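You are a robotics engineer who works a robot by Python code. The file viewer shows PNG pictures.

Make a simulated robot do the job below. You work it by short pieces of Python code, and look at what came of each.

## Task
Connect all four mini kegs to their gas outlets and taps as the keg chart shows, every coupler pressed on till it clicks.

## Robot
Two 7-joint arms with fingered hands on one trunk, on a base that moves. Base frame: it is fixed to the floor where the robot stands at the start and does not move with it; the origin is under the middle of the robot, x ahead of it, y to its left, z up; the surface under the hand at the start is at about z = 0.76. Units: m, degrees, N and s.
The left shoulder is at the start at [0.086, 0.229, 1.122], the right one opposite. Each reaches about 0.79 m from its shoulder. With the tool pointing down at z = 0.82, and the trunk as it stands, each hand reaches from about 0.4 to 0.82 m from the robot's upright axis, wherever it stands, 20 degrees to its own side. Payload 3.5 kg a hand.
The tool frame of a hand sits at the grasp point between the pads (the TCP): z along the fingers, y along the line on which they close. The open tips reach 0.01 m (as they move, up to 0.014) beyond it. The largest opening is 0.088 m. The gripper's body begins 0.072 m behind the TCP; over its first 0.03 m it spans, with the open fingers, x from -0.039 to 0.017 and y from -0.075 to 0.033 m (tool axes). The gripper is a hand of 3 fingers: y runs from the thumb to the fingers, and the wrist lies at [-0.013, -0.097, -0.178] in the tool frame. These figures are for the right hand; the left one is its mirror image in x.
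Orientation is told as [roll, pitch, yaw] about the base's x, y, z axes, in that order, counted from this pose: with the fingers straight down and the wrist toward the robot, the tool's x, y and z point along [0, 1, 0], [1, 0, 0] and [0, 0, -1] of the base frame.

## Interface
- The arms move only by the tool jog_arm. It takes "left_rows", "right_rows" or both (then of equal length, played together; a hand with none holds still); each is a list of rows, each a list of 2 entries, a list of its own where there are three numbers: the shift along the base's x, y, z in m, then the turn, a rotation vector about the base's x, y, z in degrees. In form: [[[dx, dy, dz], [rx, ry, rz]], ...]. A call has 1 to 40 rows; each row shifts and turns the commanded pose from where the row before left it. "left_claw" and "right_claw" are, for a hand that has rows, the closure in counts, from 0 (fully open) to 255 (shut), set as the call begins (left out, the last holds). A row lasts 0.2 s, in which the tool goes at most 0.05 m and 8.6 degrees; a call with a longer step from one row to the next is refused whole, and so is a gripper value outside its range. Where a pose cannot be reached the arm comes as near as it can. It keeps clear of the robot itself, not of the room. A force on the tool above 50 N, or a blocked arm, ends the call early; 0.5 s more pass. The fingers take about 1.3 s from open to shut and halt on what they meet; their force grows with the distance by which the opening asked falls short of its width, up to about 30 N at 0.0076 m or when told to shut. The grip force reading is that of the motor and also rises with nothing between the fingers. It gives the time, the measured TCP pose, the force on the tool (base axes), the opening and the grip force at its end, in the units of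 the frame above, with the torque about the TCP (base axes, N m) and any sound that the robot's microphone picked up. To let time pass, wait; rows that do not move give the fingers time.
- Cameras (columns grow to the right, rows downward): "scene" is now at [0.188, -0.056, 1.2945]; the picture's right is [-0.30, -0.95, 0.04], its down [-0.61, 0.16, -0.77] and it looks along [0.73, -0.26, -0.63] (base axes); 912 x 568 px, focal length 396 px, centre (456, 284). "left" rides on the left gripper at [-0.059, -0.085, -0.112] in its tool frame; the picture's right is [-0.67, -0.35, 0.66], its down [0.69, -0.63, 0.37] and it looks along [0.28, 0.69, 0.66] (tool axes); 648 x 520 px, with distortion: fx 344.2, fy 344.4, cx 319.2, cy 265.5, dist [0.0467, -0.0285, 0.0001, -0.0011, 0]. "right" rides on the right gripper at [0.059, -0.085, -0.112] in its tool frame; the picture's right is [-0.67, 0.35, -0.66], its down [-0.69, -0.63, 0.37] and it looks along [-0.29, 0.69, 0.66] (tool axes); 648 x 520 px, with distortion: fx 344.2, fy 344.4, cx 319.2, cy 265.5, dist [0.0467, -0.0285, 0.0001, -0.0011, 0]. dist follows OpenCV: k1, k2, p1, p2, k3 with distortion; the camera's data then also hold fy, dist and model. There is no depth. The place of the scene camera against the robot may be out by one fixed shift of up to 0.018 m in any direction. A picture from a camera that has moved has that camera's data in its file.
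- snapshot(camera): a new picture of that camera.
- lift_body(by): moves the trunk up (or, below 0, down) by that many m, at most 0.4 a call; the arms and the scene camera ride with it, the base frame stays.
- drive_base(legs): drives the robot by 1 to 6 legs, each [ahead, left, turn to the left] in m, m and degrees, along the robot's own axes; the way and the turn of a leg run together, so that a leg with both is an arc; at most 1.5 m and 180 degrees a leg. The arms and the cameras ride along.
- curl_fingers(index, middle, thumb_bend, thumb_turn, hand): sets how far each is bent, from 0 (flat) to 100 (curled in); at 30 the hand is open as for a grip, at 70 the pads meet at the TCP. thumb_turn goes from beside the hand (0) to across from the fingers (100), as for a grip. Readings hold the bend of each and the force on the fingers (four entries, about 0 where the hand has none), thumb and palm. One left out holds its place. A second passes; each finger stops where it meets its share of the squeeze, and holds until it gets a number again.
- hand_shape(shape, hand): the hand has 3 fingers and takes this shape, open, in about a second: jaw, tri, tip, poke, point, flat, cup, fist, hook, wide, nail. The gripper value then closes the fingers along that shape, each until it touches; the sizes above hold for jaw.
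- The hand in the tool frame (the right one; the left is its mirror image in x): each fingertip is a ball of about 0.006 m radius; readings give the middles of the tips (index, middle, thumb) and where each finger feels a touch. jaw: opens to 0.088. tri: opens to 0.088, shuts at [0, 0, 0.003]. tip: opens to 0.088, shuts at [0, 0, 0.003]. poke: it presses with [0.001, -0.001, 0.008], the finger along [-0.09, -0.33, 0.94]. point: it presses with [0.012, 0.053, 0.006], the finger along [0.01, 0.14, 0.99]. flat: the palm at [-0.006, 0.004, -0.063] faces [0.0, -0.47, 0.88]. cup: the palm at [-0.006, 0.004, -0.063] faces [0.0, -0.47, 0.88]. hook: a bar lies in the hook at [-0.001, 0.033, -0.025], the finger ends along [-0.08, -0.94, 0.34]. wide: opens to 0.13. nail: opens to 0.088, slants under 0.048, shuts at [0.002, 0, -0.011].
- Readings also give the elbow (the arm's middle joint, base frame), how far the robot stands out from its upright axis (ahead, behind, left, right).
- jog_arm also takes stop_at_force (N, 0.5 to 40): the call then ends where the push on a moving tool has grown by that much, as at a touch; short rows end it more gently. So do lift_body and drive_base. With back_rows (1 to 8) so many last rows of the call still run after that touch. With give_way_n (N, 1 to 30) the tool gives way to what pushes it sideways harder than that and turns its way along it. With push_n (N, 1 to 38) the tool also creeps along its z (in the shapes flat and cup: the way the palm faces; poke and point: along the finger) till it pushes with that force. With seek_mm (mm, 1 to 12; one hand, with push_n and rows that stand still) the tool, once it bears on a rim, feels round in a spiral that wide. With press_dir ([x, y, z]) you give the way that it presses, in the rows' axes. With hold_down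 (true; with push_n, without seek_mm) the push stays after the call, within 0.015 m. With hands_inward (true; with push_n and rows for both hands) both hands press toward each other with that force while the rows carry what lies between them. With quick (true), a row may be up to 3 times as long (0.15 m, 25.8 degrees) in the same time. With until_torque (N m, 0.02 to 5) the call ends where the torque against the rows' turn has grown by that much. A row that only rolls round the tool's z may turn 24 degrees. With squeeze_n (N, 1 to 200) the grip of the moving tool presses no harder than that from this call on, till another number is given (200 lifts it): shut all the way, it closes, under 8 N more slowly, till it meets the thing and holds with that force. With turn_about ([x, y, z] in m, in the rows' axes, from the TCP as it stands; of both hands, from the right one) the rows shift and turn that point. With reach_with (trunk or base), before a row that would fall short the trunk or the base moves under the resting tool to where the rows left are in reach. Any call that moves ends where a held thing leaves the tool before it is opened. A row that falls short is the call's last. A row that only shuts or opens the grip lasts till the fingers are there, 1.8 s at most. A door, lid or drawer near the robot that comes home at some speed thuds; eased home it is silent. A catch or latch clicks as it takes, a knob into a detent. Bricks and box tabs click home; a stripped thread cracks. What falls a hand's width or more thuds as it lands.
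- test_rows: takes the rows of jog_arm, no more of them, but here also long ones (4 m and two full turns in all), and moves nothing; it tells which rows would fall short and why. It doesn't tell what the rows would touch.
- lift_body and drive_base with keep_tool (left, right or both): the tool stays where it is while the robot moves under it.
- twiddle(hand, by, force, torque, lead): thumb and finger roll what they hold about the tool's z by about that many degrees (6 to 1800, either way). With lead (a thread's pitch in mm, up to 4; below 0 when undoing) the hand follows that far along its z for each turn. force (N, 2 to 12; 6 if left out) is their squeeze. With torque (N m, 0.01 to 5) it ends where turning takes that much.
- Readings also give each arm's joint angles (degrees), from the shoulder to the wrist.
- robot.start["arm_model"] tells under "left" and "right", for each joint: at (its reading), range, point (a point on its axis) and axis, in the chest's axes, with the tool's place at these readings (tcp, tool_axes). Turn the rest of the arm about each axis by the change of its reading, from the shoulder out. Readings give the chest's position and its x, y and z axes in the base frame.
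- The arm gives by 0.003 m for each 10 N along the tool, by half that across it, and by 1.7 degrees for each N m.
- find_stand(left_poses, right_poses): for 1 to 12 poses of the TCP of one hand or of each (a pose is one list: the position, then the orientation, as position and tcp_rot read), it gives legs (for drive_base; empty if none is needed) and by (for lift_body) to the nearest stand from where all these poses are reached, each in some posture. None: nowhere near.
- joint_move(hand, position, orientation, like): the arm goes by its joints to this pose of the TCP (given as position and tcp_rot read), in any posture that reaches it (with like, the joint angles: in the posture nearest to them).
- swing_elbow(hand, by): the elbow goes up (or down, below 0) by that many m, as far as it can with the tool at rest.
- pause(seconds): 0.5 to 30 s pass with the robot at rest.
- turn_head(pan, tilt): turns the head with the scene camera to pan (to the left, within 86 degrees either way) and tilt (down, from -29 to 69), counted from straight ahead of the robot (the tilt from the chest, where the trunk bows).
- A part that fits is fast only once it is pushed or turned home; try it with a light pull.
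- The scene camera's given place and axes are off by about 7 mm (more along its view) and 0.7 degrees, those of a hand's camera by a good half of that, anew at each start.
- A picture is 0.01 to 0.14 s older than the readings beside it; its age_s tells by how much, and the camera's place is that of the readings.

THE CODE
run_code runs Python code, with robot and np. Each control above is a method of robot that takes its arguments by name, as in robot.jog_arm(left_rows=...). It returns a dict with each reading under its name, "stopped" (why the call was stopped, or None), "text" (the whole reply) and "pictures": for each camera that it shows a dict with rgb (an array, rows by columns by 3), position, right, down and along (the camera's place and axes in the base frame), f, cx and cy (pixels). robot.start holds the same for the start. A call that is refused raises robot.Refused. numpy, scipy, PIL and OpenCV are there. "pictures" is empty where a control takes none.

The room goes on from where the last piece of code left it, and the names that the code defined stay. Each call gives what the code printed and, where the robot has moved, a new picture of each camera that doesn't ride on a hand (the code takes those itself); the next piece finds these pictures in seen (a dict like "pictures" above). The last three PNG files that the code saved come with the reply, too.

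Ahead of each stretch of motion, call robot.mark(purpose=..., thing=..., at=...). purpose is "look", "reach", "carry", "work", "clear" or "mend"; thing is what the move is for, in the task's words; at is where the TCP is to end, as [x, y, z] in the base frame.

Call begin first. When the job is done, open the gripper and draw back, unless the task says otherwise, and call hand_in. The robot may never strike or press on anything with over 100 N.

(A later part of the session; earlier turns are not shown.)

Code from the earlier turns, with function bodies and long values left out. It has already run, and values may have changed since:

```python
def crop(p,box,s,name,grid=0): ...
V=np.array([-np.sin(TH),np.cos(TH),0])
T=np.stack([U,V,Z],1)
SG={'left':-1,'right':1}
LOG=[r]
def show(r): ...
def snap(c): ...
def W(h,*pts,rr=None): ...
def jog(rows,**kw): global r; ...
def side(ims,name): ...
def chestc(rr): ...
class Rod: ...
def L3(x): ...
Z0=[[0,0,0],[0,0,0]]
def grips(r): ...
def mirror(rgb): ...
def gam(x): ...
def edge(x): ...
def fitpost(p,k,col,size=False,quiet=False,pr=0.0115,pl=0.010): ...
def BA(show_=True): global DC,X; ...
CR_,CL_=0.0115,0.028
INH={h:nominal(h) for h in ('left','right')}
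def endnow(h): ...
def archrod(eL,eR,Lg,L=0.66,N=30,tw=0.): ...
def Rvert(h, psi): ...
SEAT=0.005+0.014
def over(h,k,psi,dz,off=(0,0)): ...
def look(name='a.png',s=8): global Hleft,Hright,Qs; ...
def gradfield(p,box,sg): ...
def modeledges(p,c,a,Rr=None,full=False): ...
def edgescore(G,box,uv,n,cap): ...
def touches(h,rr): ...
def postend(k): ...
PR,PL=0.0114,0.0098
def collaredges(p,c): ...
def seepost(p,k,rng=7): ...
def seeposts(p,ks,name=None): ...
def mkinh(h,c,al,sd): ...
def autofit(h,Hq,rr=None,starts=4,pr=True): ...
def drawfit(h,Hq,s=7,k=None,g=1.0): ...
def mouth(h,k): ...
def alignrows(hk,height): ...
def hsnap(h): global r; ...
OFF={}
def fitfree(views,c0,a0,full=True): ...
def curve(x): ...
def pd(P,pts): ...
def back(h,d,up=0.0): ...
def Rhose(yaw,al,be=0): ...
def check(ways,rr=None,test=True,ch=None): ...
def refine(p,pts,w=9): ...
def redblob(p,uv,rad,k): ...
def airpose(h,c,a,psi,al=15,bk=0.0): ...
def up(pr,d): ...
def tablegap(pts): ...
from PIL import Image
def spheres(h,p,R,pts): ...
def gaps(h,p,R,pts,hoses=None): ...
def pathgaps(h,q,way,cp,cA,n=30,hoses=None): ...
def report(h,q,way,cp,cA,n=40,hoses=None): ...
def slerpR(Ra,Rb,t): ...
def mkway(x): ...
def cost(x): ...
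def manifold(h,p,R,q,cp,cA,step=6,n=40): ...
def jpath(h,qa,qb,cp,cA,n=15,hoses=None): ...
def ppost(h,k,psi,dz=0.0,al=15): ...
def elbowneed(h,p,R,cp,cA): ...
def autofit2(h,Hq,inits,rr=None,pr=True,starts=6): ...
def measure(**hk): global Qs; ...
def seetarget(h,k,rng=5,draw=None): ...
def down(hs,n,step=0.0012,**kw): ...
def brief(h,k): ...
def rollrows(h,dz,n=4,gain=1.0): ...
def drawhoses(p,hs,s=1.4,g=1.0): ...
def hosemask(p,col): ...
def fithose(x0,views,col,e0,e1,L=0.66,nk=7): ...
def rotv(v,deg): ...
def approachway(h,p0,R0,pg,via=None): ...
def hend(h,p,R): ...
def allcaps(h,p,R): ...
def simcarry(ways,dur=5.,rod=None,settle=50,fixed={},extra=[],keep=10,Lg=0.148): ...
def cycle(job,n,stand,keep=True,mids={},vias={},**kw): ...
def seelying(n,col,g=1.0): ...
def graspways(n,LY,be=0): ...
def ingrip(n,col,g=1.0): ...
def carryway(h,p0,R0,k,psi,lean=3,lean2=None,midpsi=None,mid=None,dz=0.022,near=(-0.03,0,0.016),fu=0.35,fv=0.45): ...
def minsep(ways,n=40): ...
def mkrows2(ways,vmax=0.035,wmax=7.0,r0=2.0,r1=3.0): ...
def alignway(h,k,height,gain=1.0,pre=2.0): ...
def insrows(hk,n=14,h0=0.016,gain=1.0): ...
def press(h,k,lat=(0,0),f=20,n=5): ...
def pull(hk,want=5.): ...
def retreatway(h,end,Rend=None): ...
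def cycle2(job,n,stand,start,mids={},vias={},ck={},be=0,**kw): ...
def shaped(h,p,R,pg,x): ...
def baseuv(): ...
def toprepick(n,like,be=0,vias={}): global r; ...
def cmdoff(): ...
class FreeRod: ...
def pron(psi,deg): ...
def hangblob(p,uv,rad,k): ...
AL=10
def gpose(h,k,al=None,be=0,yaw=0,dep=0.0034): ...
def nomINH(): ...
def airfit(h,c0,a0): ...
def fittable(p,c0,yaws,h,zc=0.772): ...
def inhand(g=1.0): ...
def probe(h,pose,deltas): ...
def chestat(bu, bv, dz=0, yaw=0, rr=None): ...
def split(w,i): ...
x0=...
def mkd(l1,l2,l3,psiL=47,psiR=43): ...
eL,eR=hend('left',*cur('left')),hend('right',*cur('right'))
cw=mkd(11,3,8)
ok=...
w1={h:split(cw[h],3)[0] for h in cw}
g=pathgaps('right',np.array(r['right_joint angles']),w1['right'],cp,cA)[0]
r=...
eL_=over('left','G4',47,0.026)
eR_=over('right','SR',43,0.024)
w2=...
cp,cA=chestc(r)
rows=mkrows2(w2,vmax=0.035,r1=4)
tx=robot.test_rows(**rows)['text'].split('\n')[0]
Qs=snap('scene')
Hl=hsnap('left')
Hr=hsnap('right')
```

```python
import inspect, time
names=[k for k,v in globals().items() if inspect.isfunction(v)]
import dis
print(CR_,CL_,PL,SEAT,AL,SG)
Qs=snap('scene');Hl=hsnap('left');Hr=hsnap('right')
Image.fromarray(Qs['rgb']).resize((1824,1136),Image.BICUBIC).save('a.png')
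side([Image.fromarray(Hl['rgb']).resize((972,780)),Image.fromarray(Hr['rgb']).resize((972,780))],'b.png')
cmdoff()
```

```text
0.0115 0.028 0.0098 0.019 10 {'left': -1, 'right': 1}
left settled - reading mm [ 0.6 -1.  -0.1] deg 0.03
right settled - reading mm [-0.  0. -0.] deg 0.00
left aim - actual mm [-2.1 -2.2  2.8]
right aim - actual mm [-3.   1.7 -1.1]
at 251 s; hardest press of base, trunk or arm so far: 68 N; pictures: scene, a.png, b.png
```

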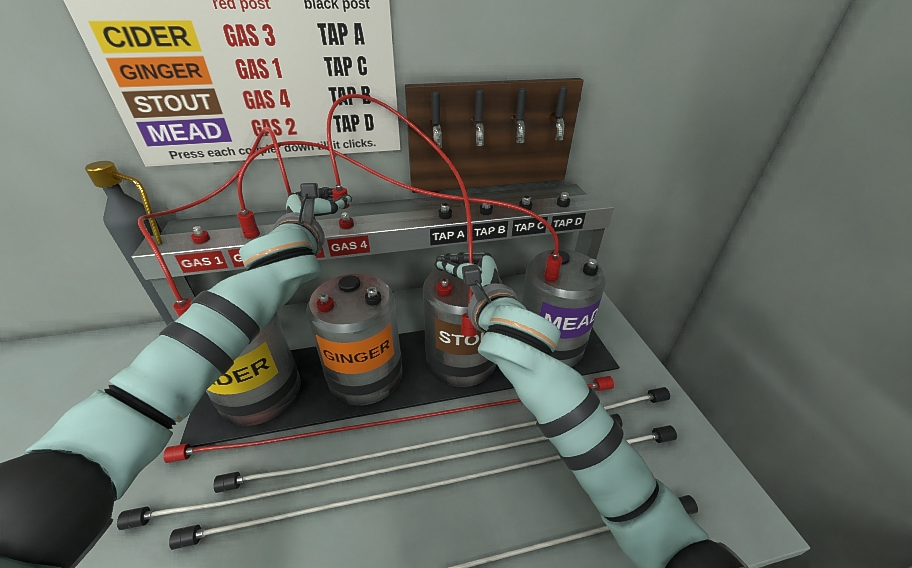

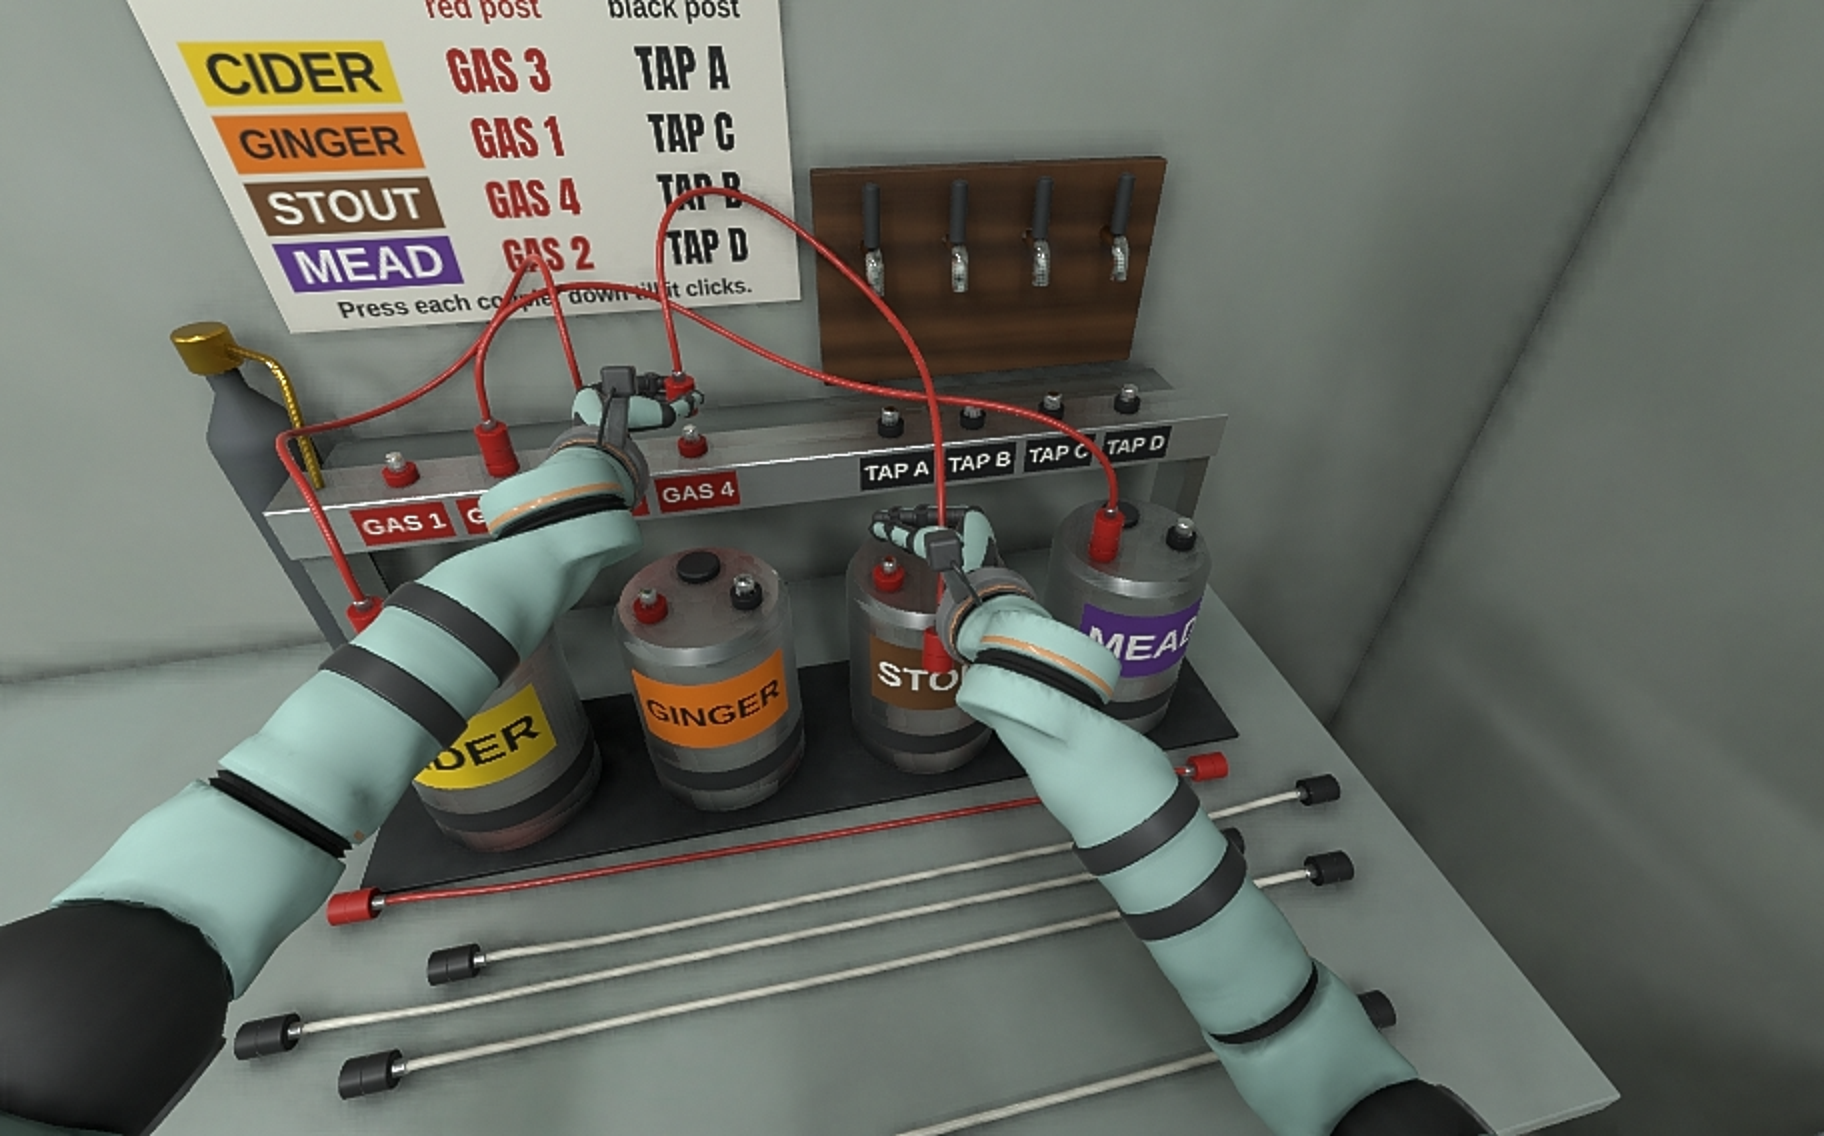

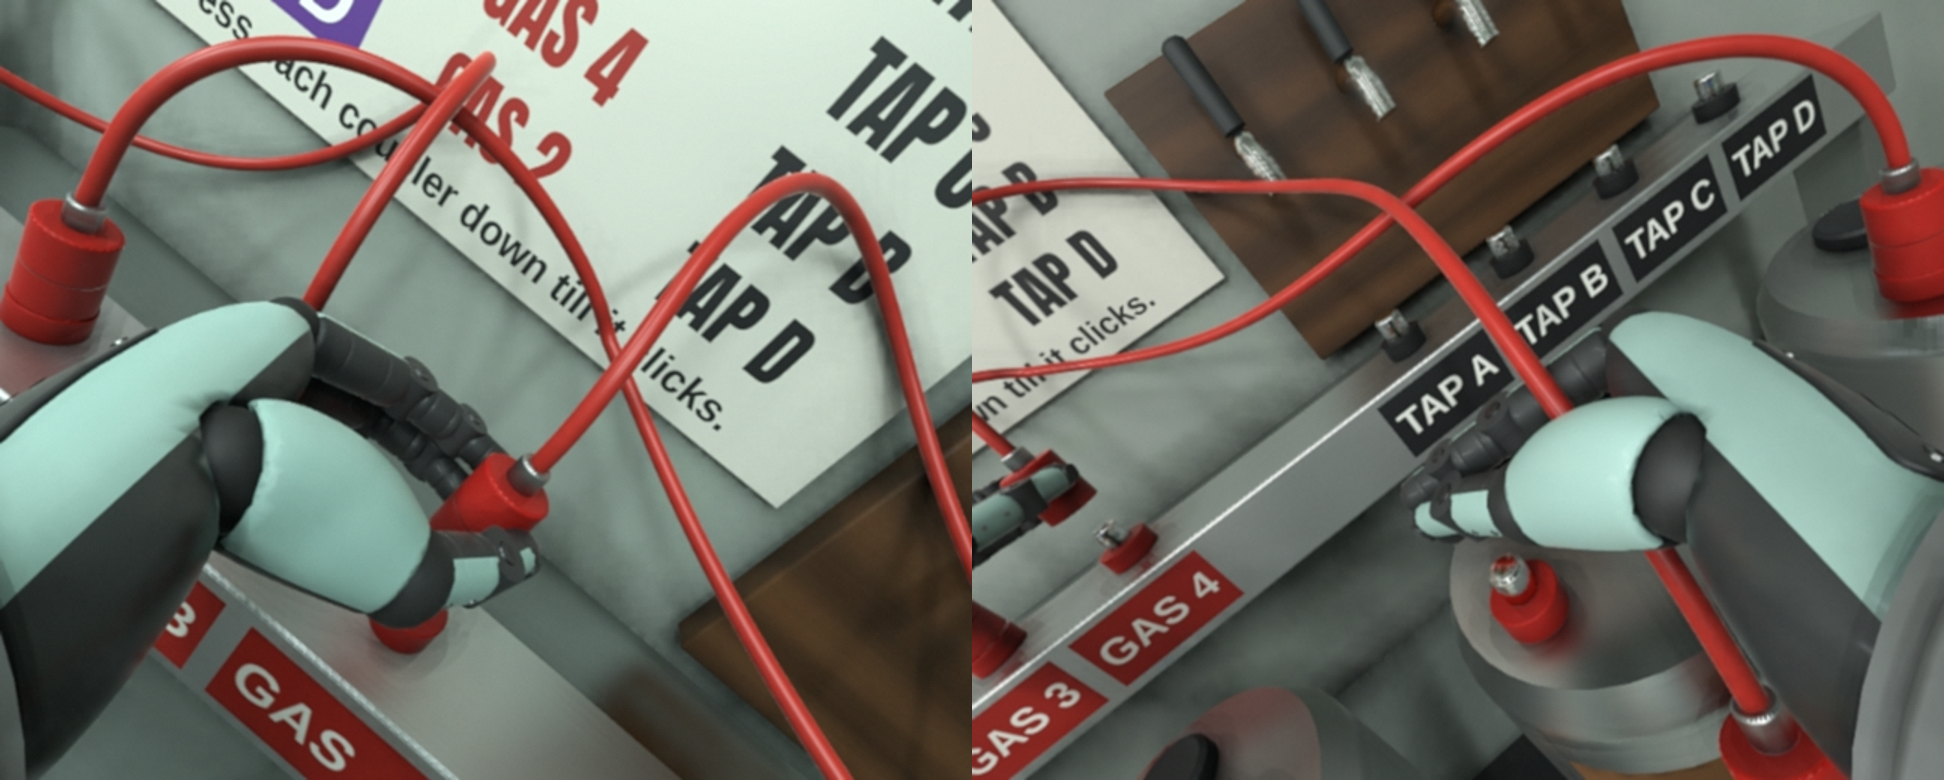

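```python
measure(left='G4')
o=seetarget('left','G4',draw='b.png')
cmdoff()
print(OFF)
```

```text
left settled - reading mm [ 0.1  0.  -0. ] deg 0.01
  score 156.0 [ 4.2 -0.7  3. ] alpha 6.9 side -3.2 tilt [-1.  -2.2] scale 0.998
  score 156.1 [ 4.1 -0.8  2.8] alpha 6.8 side -3.2 tilt [-1.  -2.2] scale 0.996
  score 152.2 [ 4.4 -0.7  2.9] alpha 3.6 side -1.2 tilt [ 2.7 -3.1] scale 0.998
left G4 mouth - collar top, mm [ 1.7  1.9 23.8]
G4 seen off by du,dv mm [-0.8 -0.4] px (np.float64(0.0), np.float64(1.75)) pts 26 score 40
left aim - actual mm [-2.2 -2.3  2.1]
right aim - actual mm [-3.   1.7 -1.1]
{'MR': array([0.00030249, 0.00045162]), 'G2': array([-0.0008,  0.    ]), 'CR': array([-8.58684601e-04, -8.45521788e-05]), 'G3': array([-0.00068984,  0.00076667]), 'G4': array([-0.00015003,  0.00034807]), 'SR': array([ 0.00039645, -0.00031279])}
at 256 s; hardest press of base, trunk or arm so far: 68 N; pictures: scene, a.png, b.png
```

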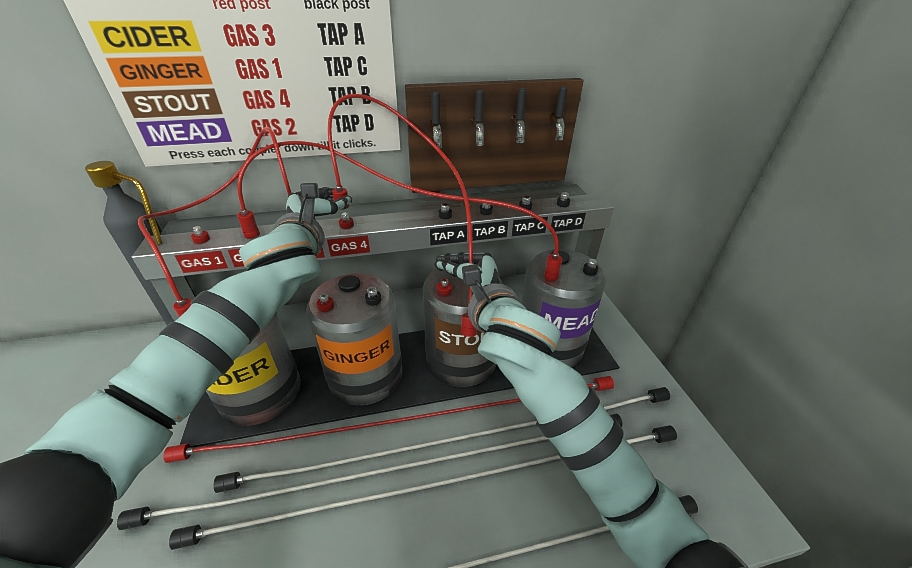

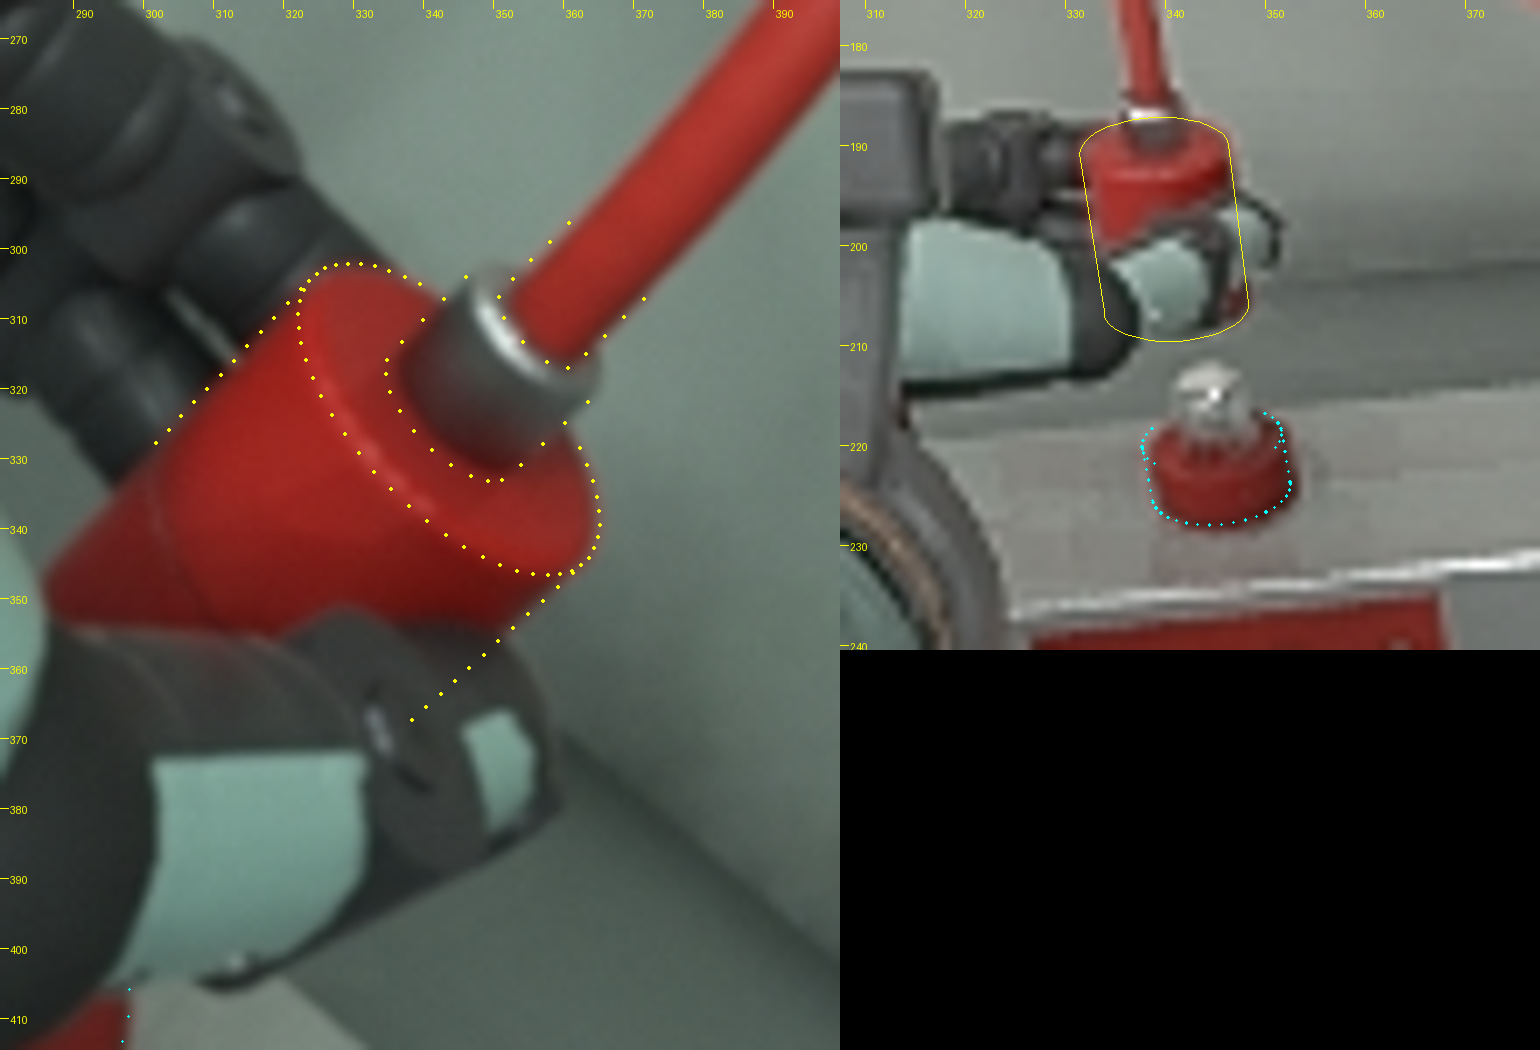

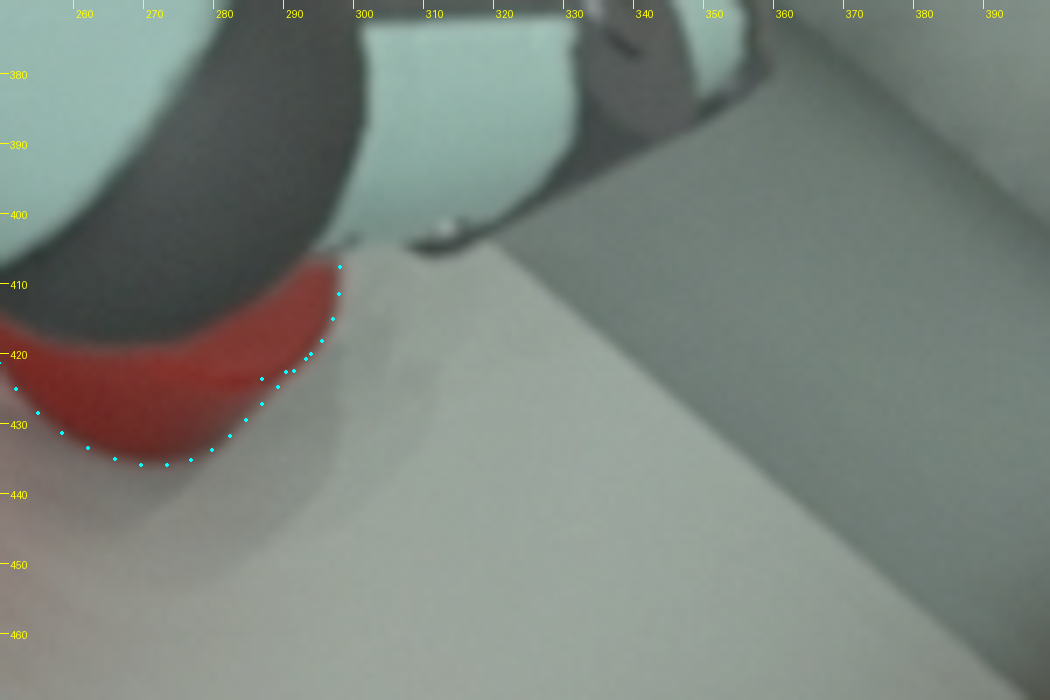

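```python
OFF['G4']=np.array([-0.0012,-0.0003])
rows=insrows({'left':'G4'},n=1,h0=0.0165)
# take 70% of the sideways shift: the arm is still creeping toward its aim
rows['left_rows']=[[[0.7*a[0],0.7*a[1],a[2]],b] for a,b in rows['left_rows']]
robot.mark(purpose='work',thing='red coupler onto GAS 4',at=L3(over('left','G4',47,0)[0]))
jog(rows,stop_at_force=6,left_claw=255,squeeze_n=22);brief('left','G4');cmdoff()
```

```text
left G4 mouth - collar top, mm [ 0.7  1.8 22.5]
   stopped stopped in row 1 (right hand): the held thing left the tool; the commanded pose is now the measured one F [ 0.1  0.  -0.6] open 0.0139 [] touch [[-0.0013, 0.0097, 0.0032], [0.0088, 0.0087, 0.0034], [0.001, -0.0128, 0.0025]]
left aim - actual mm [ 0.2 -1.4  2.2]
right aim - actual mm [-0.2  1.1  1.1]
at 257 s; hardest press of base, trunk or arm so far: 68 N; pictures: scene
```

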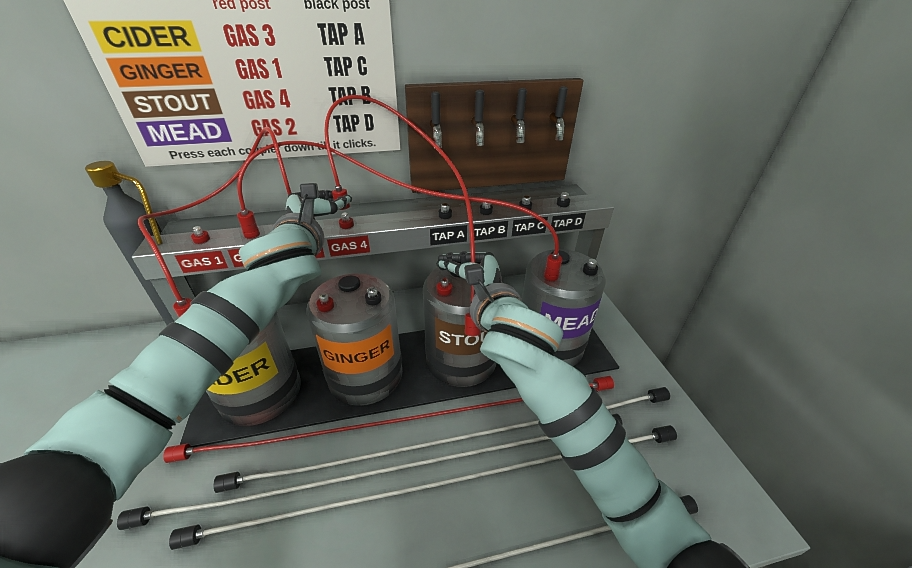

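```python
measure(left='G4')
rows=insrows({'left':'G4'},n=1,h0=0.0165)
jog(rows,stop_at_force=6);brief('left','G4');cmdoff()
```

```text
left settled - reading mm [0.7 0.4 1.1] deg 0.13
  score 158.5 [ 1.6 -1.9  3.1] alpha 8.8 side -7.4 tilt [-5.4 -3.7] scale 0.990
  score 158.4 [ 1.6 -1.8  3.1] alpha 8.8 side -7.5 tilt [-5.4 -3.8] scale 0.992
  score 158.5 [ 1.6 -1.8  3.2] alpha 8.8 side -7.4 tilt [-5.4 -3.7] scale 0.990
left G4 mouth - collar top, mm [ 2.3  1.4 26.1]
left G4 mouth - collar top, mm [-2.8 -1.9 17.3]
   stopped None F [ 0.5 -0.4 -0.9] open 0.0131 [] touch [[-0.005, 0.0098, 0.0029], [0.0086, 0.0105, 0.0028], [-0.0008, -0.0123, 0.0016]]
left aim - actual mm [ 0.7 -0.4 -0.6]
right aim - actual mm [-0.2  1.1  1.3]
at 261 s; hardest press of base, trunk or arm so far: 68 N; pictures: scene, a.png
```

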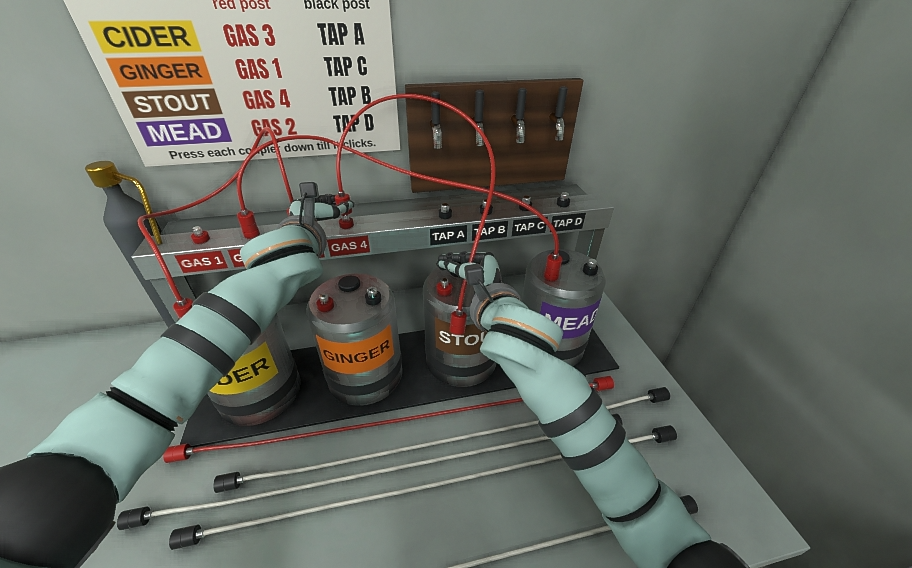

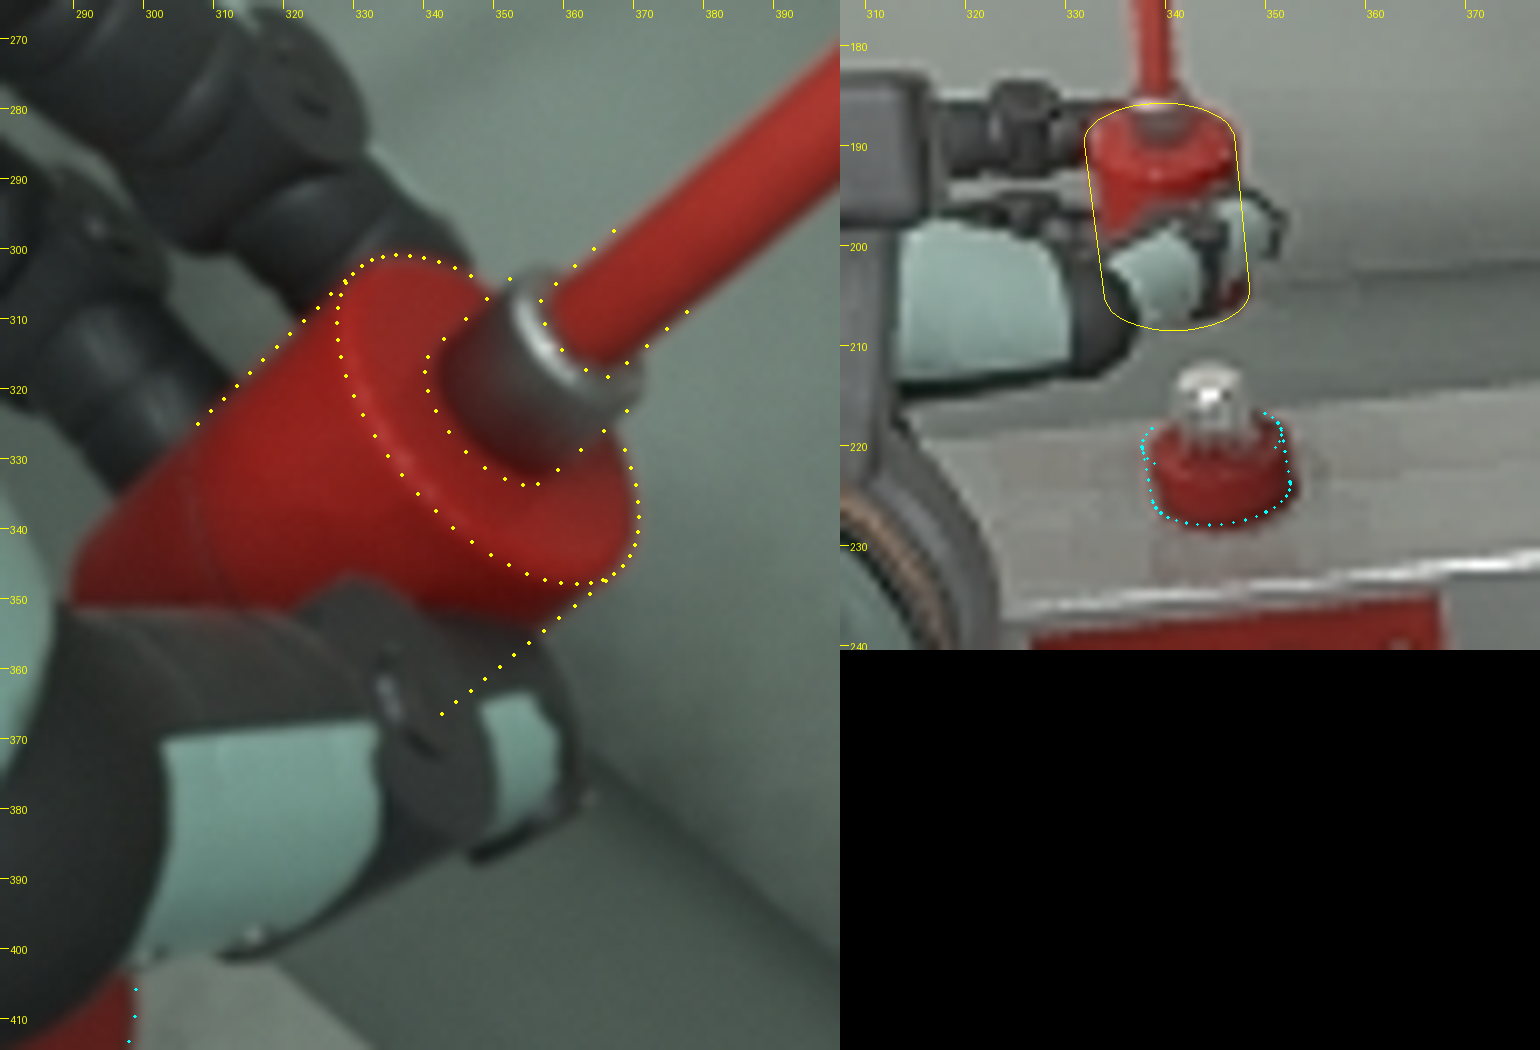

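```python
measure(left='G4')
o=seetarget('left','G4',draw='b.png')
```

```text
left settled - reading mm [0.  0.2 0.1] deg 0.18
  score 151.5 [ 3.5 -0.8  2.7] alpha 7.6 side -3.2 tilt [2.5 0.7] scale 0.998
  score 132.0 [3.8 0.3 4.7] alpha 24.1 side -12.8 tilt [-15.6   5.5] scale 0.998
  score 151.4 [ 3.5 -0.9  2.6] alpha 7.5 side -3.2 tilt [2.6 0.6] scale 0.998
left G4 mouth - collar top, mm [-3.7 -1.1 15.6]
post hidden
at 262 s; hardest press of base, trunk or arm so far: 68 N; pictures: a.png
```

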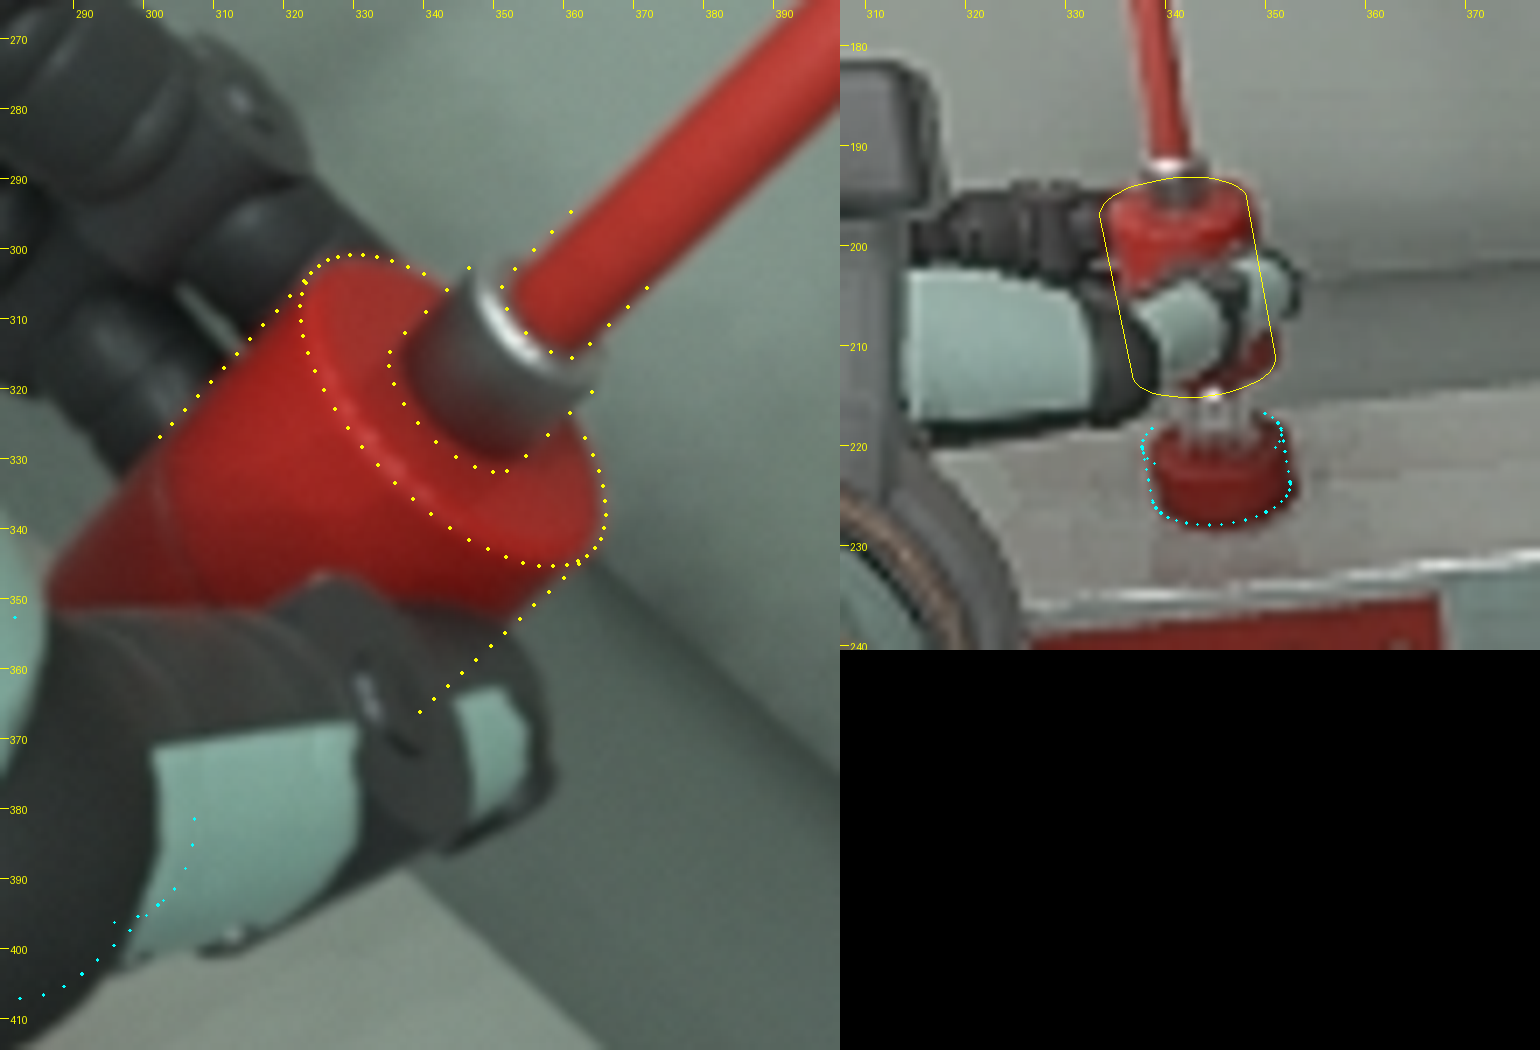

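```python
rows=insrows({'left':'G4'},n=11,h0=0.015,gain=0.5)
print(rows['left_rows'][:4])
jog(rows,stop_at_force=6);brief('left','G4')
```

```text
[[[0.000795137691351222, -2.9123297842847952e-05, -0.0001045816019010104], [0.14782412339171233, -0.8736593240396501, -0.00860906806337601]], [[0.000795137691351222, -2.9123297842847952e-05, -0.00015687240285151559], [0.14782412339171233, -0.8736593240396501, -0.00860906806337601]], [[0.000397568845675611, -1.4561648921423976e-05, -0.000130727002376263], [0.07391206169585617, -0.43682966201982504, -0.004304534031688005]], [[0.0, -0.0, -0.000130727002376263], [0.0, -0.0, -0.0]]]
left G4 mouth - collar top, mm [-0.  -0.9  4. ]
   stopped stopped in row 15 (left hand): the force on the tool changed by as much as was asked; the commanded pose now lies on the row's line, as far along as the tool got F [-0.3  2.4  1.7] open 0.0135 [] touch [[-0.0046, 0.0102, 0.0029], [0.0086, 0.0101, 0.0035], [0.0011, -0.0117, 0.0017]]
at 265 s; hardest press of base, trunk or arm so far: 68 N; pictures: scene
```

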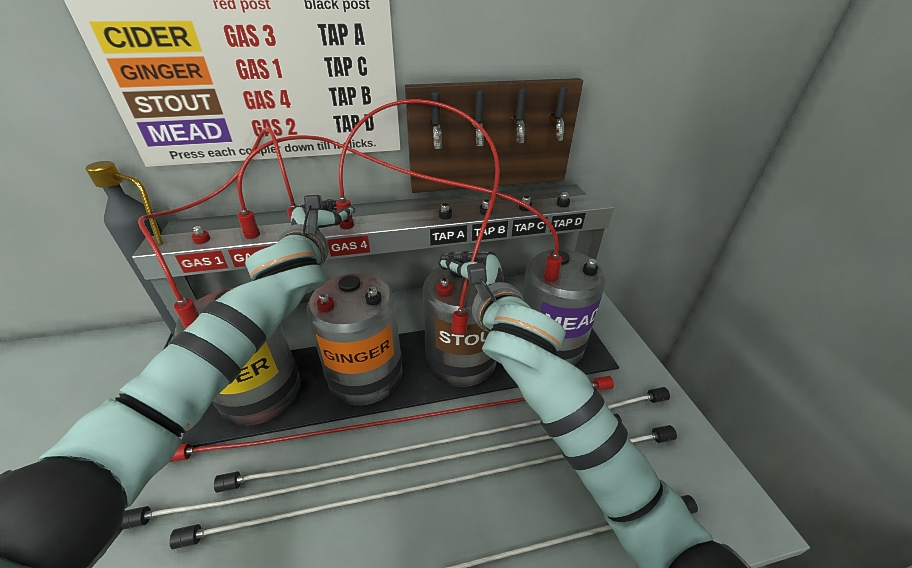

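```python
ok=press('left','G4',(0,0.0006));print(ok)
if ok: pull({'left':'G4'})
```

```text
left G4 mouth - collar top, mm [-0.   0.5  0.9]
   stopped None F [ 4.   2.2 11.3] open 0.0134 [] touch [[-0.0049, 0.01, 0.0041], [0.0088, 0.0104, 0.0028], [-0.0024, -0.012, 0.0024]]
False
at 266 s; hardest press of base, trunk or arm so far: 68 N; pictures: scene
```

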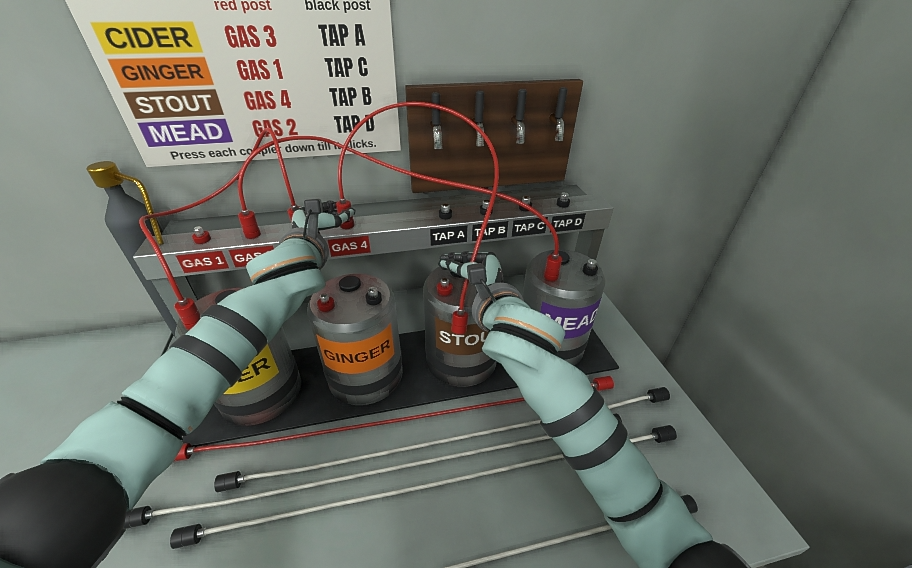

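```python
print(r['text'])
measure(left='G4')
```

```text
t: 266.5
left_position: [0.92, -0.2106, 1.0396]
left_tcp_rot: [-82.1, 3.0, 25.4]
left_ft_force: [4.5, 0.9, 11.3]
left_mean force: [3.45, 1.46, 9.89]
left_moment: [0.0, -0.06, 0.01]
left_opening: 0.0134
left_finger_force: 22.6
left_shape: jaw
left_bend: [63.0, 64.0, 61.0, 100.0]
left_finger forces: [16.9, 6.3, 0.1, 0.0, 19.5, 0.1]
left_fingertips: [[-0.0067, 0.0134, 0.0047], [0.0087, 0.0113, 0.0034], [-0.0022, -0.0165, 0.002]]
left_touch: [[-0.0049, 0.01, 0.0041], [0.0088, 0.0104, 0.0028], [-0.0024, -0.012, 0.0024]]
left_joint angles: [69.5, 12.9, -30.8, 53.7, -5.1, -36.0, 152.6]
left_elbow: [0.5573, 0.144, 1.0286]
right_position: [0.742, -0.3063, 1.012]
right_tcp_rot: [79.3, 0.2, -64.9]
right_ft_force: [-0.3, 0.6, 0.1]
right_mean force: [0.19, -0.07, 0.39]
right_moment: [0.02, 0.02, 0.0]
right_opening: 0.0001
right_finger_force: 13.1
right_shape: jaw
right_bend: [70.0, 71.0, 32.0, 100.0]
right_finger forces: [0.0, 0.1, 0.0, 0.0, 0.1, 0.1]
right_fingertips: [[0.0042, 0.0021, 0.0034], [-0.0094, 0.0014, 0.0039], [-0.0029, -0.001, 0.0031]]
right_joint angles: [34.8, 17.3, -13.3, 105.4, 7.0, -57.5, 127.5]
right_elbow: [0.2818, -0.3213, 0.901]
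left joints allow a turn about the tool's z of: [10.0, -50.0]
trunk travel left (down, up): [-0.229, 0.226]
robot x, y, heading: [0.1597, 0.0372, -17.5]
stands out: [0.821, 0.257, 0.29, 0.379]
chest position: [0.1836, 0.0097, 1.153]
chest axes: [[0.9426, -0.2973, -0.1523], [0.3029, 0.9529, 0.0148], [0.1408, -0.0601, 0.9882]]
head pan, tilt: [-13.9, 30.0]
hardest press of base, trunk or arm so far: 68 N
stops so far: 3
left settled - reading mm [-0.7 -0.2  0.7] deg 0.18
  score 151.9 [ 1.4 -0.8  2.7] alpha 7.2 side -1.1 tilt [1.7 0.8] scale 0.998
  score 151.9 [ 1.4 -0.8  2.7] alpha 7.3 side -1.2 tilt [1.6 0.8] scale 0.998
  score 149.6 [ 1.5 -0.9  2.6] alpha 3.7 side 1.4 tilt [5.9 0. ] scale 0.998
left G4 mouth - collar top, mm [-0.8 -0.2  3.6]
at 266 s; hardest press of base, trunk or arm so far: 68 N; pictures: a.png
```

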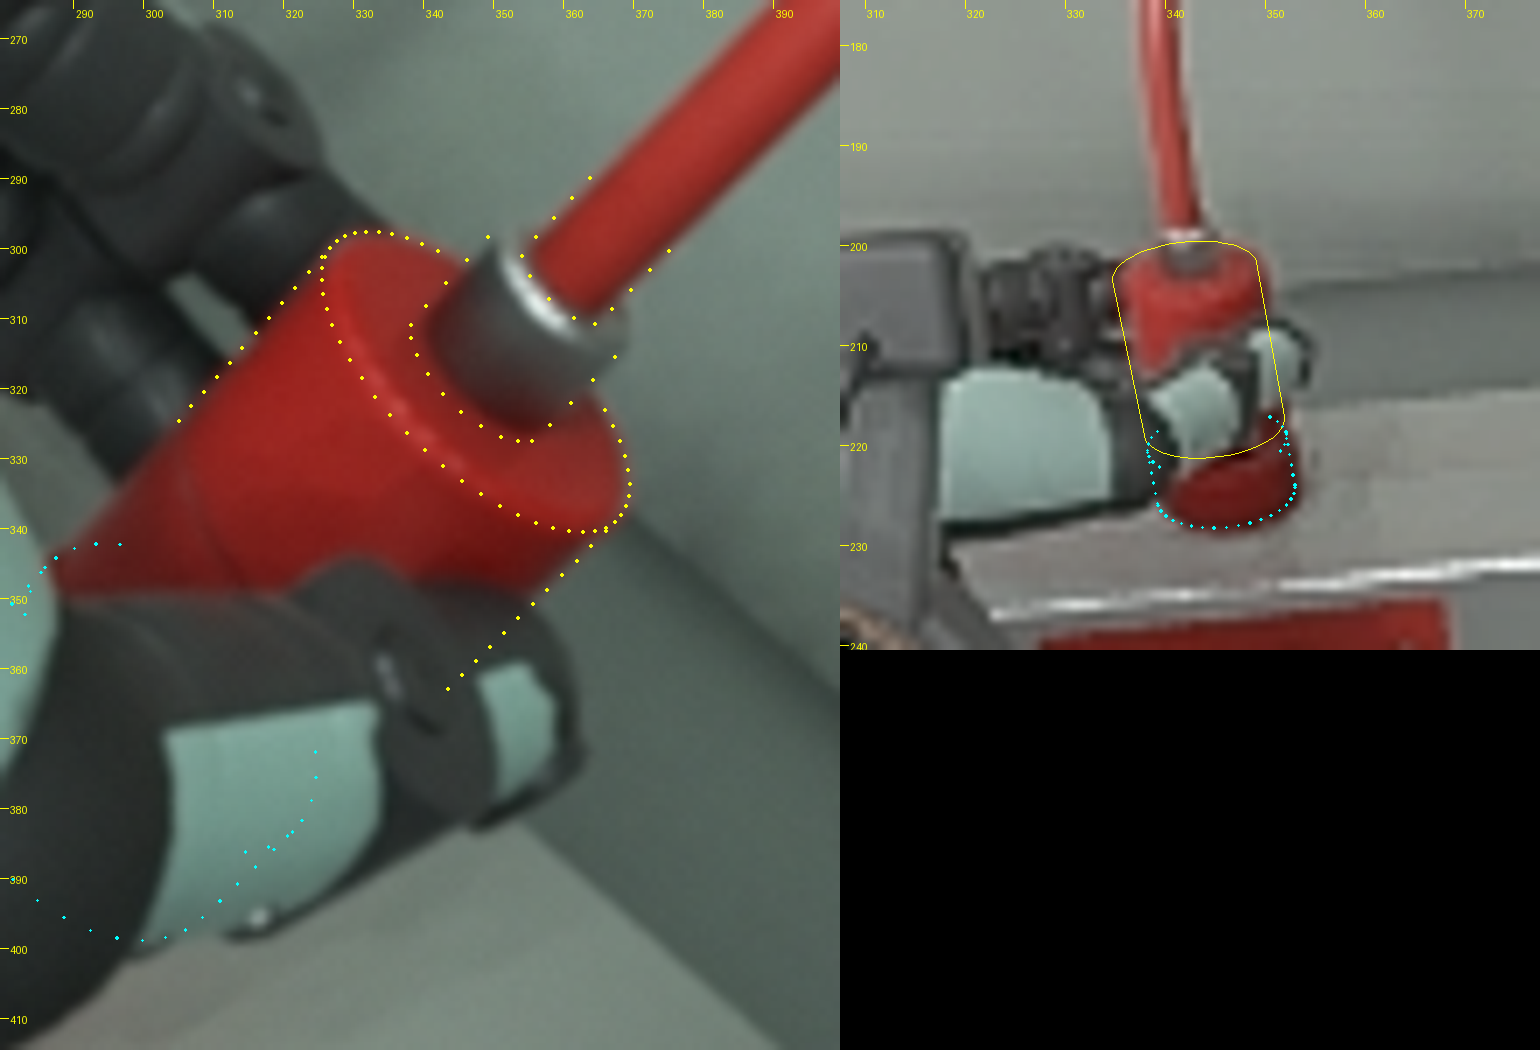

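```python
ok=press('left','G4',(0.0004,0.0002),f=21,n=7);print(ok)
if ok: pull({'left':'G4'})
```

```text
left G4 mouth - collar top, mm [-0.8  0.1 -3.2]
   stopped None F [ 2.8  3.3 18.4] open 0.0135 ['heard: snap'] touch [[-0.0046, 0.0114, 0.0038], [0.01, 0.0109, 0.0043], [-0.0016, -0.0119, 0.0015]]
True
left G4 mouth - collar top, mm [-0.6 -0.4 -0.3]
   stopped None F [-4.3 -1.6  1.6] open 0.0137 [] touch [[-0.0018, 0.01, 0.0025], [0.0103, 0.0098, 0.003], [-0.0006, -0.0134, 0.0029]]
   mean force [-4.63, 0.03, 0.82]
at 270 s; hardest press of base, trunk or arm so far: 68 N; pictures: scene
```

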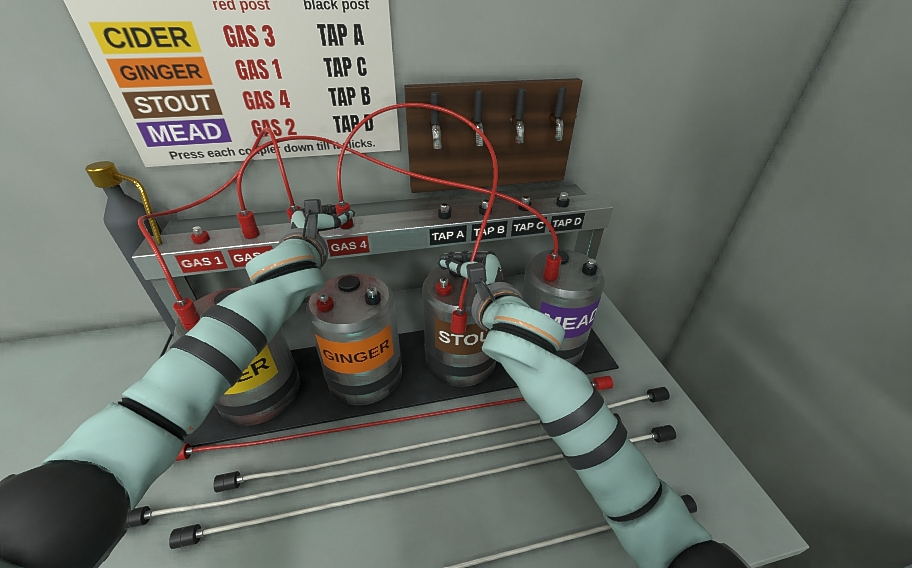

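```python
jog({'left_rows':[[[0.0003,0,0.0013],[0,0,0]]]*3+[Z0]*2});brief('left','G4');print(r['left_mean force'])
```

```text
left G4 mouth - collar top, mm [ 0.9 -0.7 -0.2]
   stopped None F [-8.9 -4.7 -4.5] open 0.0133 [] touch [[-0.0021, 0.0092, 0.0029], [0.0093, 0.0093, 0.0029], [0.0003, -0.0134, 0.0036]]
[-9.66, -1.76, -5.06]
at 271 s; hardest press of base, trunk or arm so far: 68 N; pictures: scene
```

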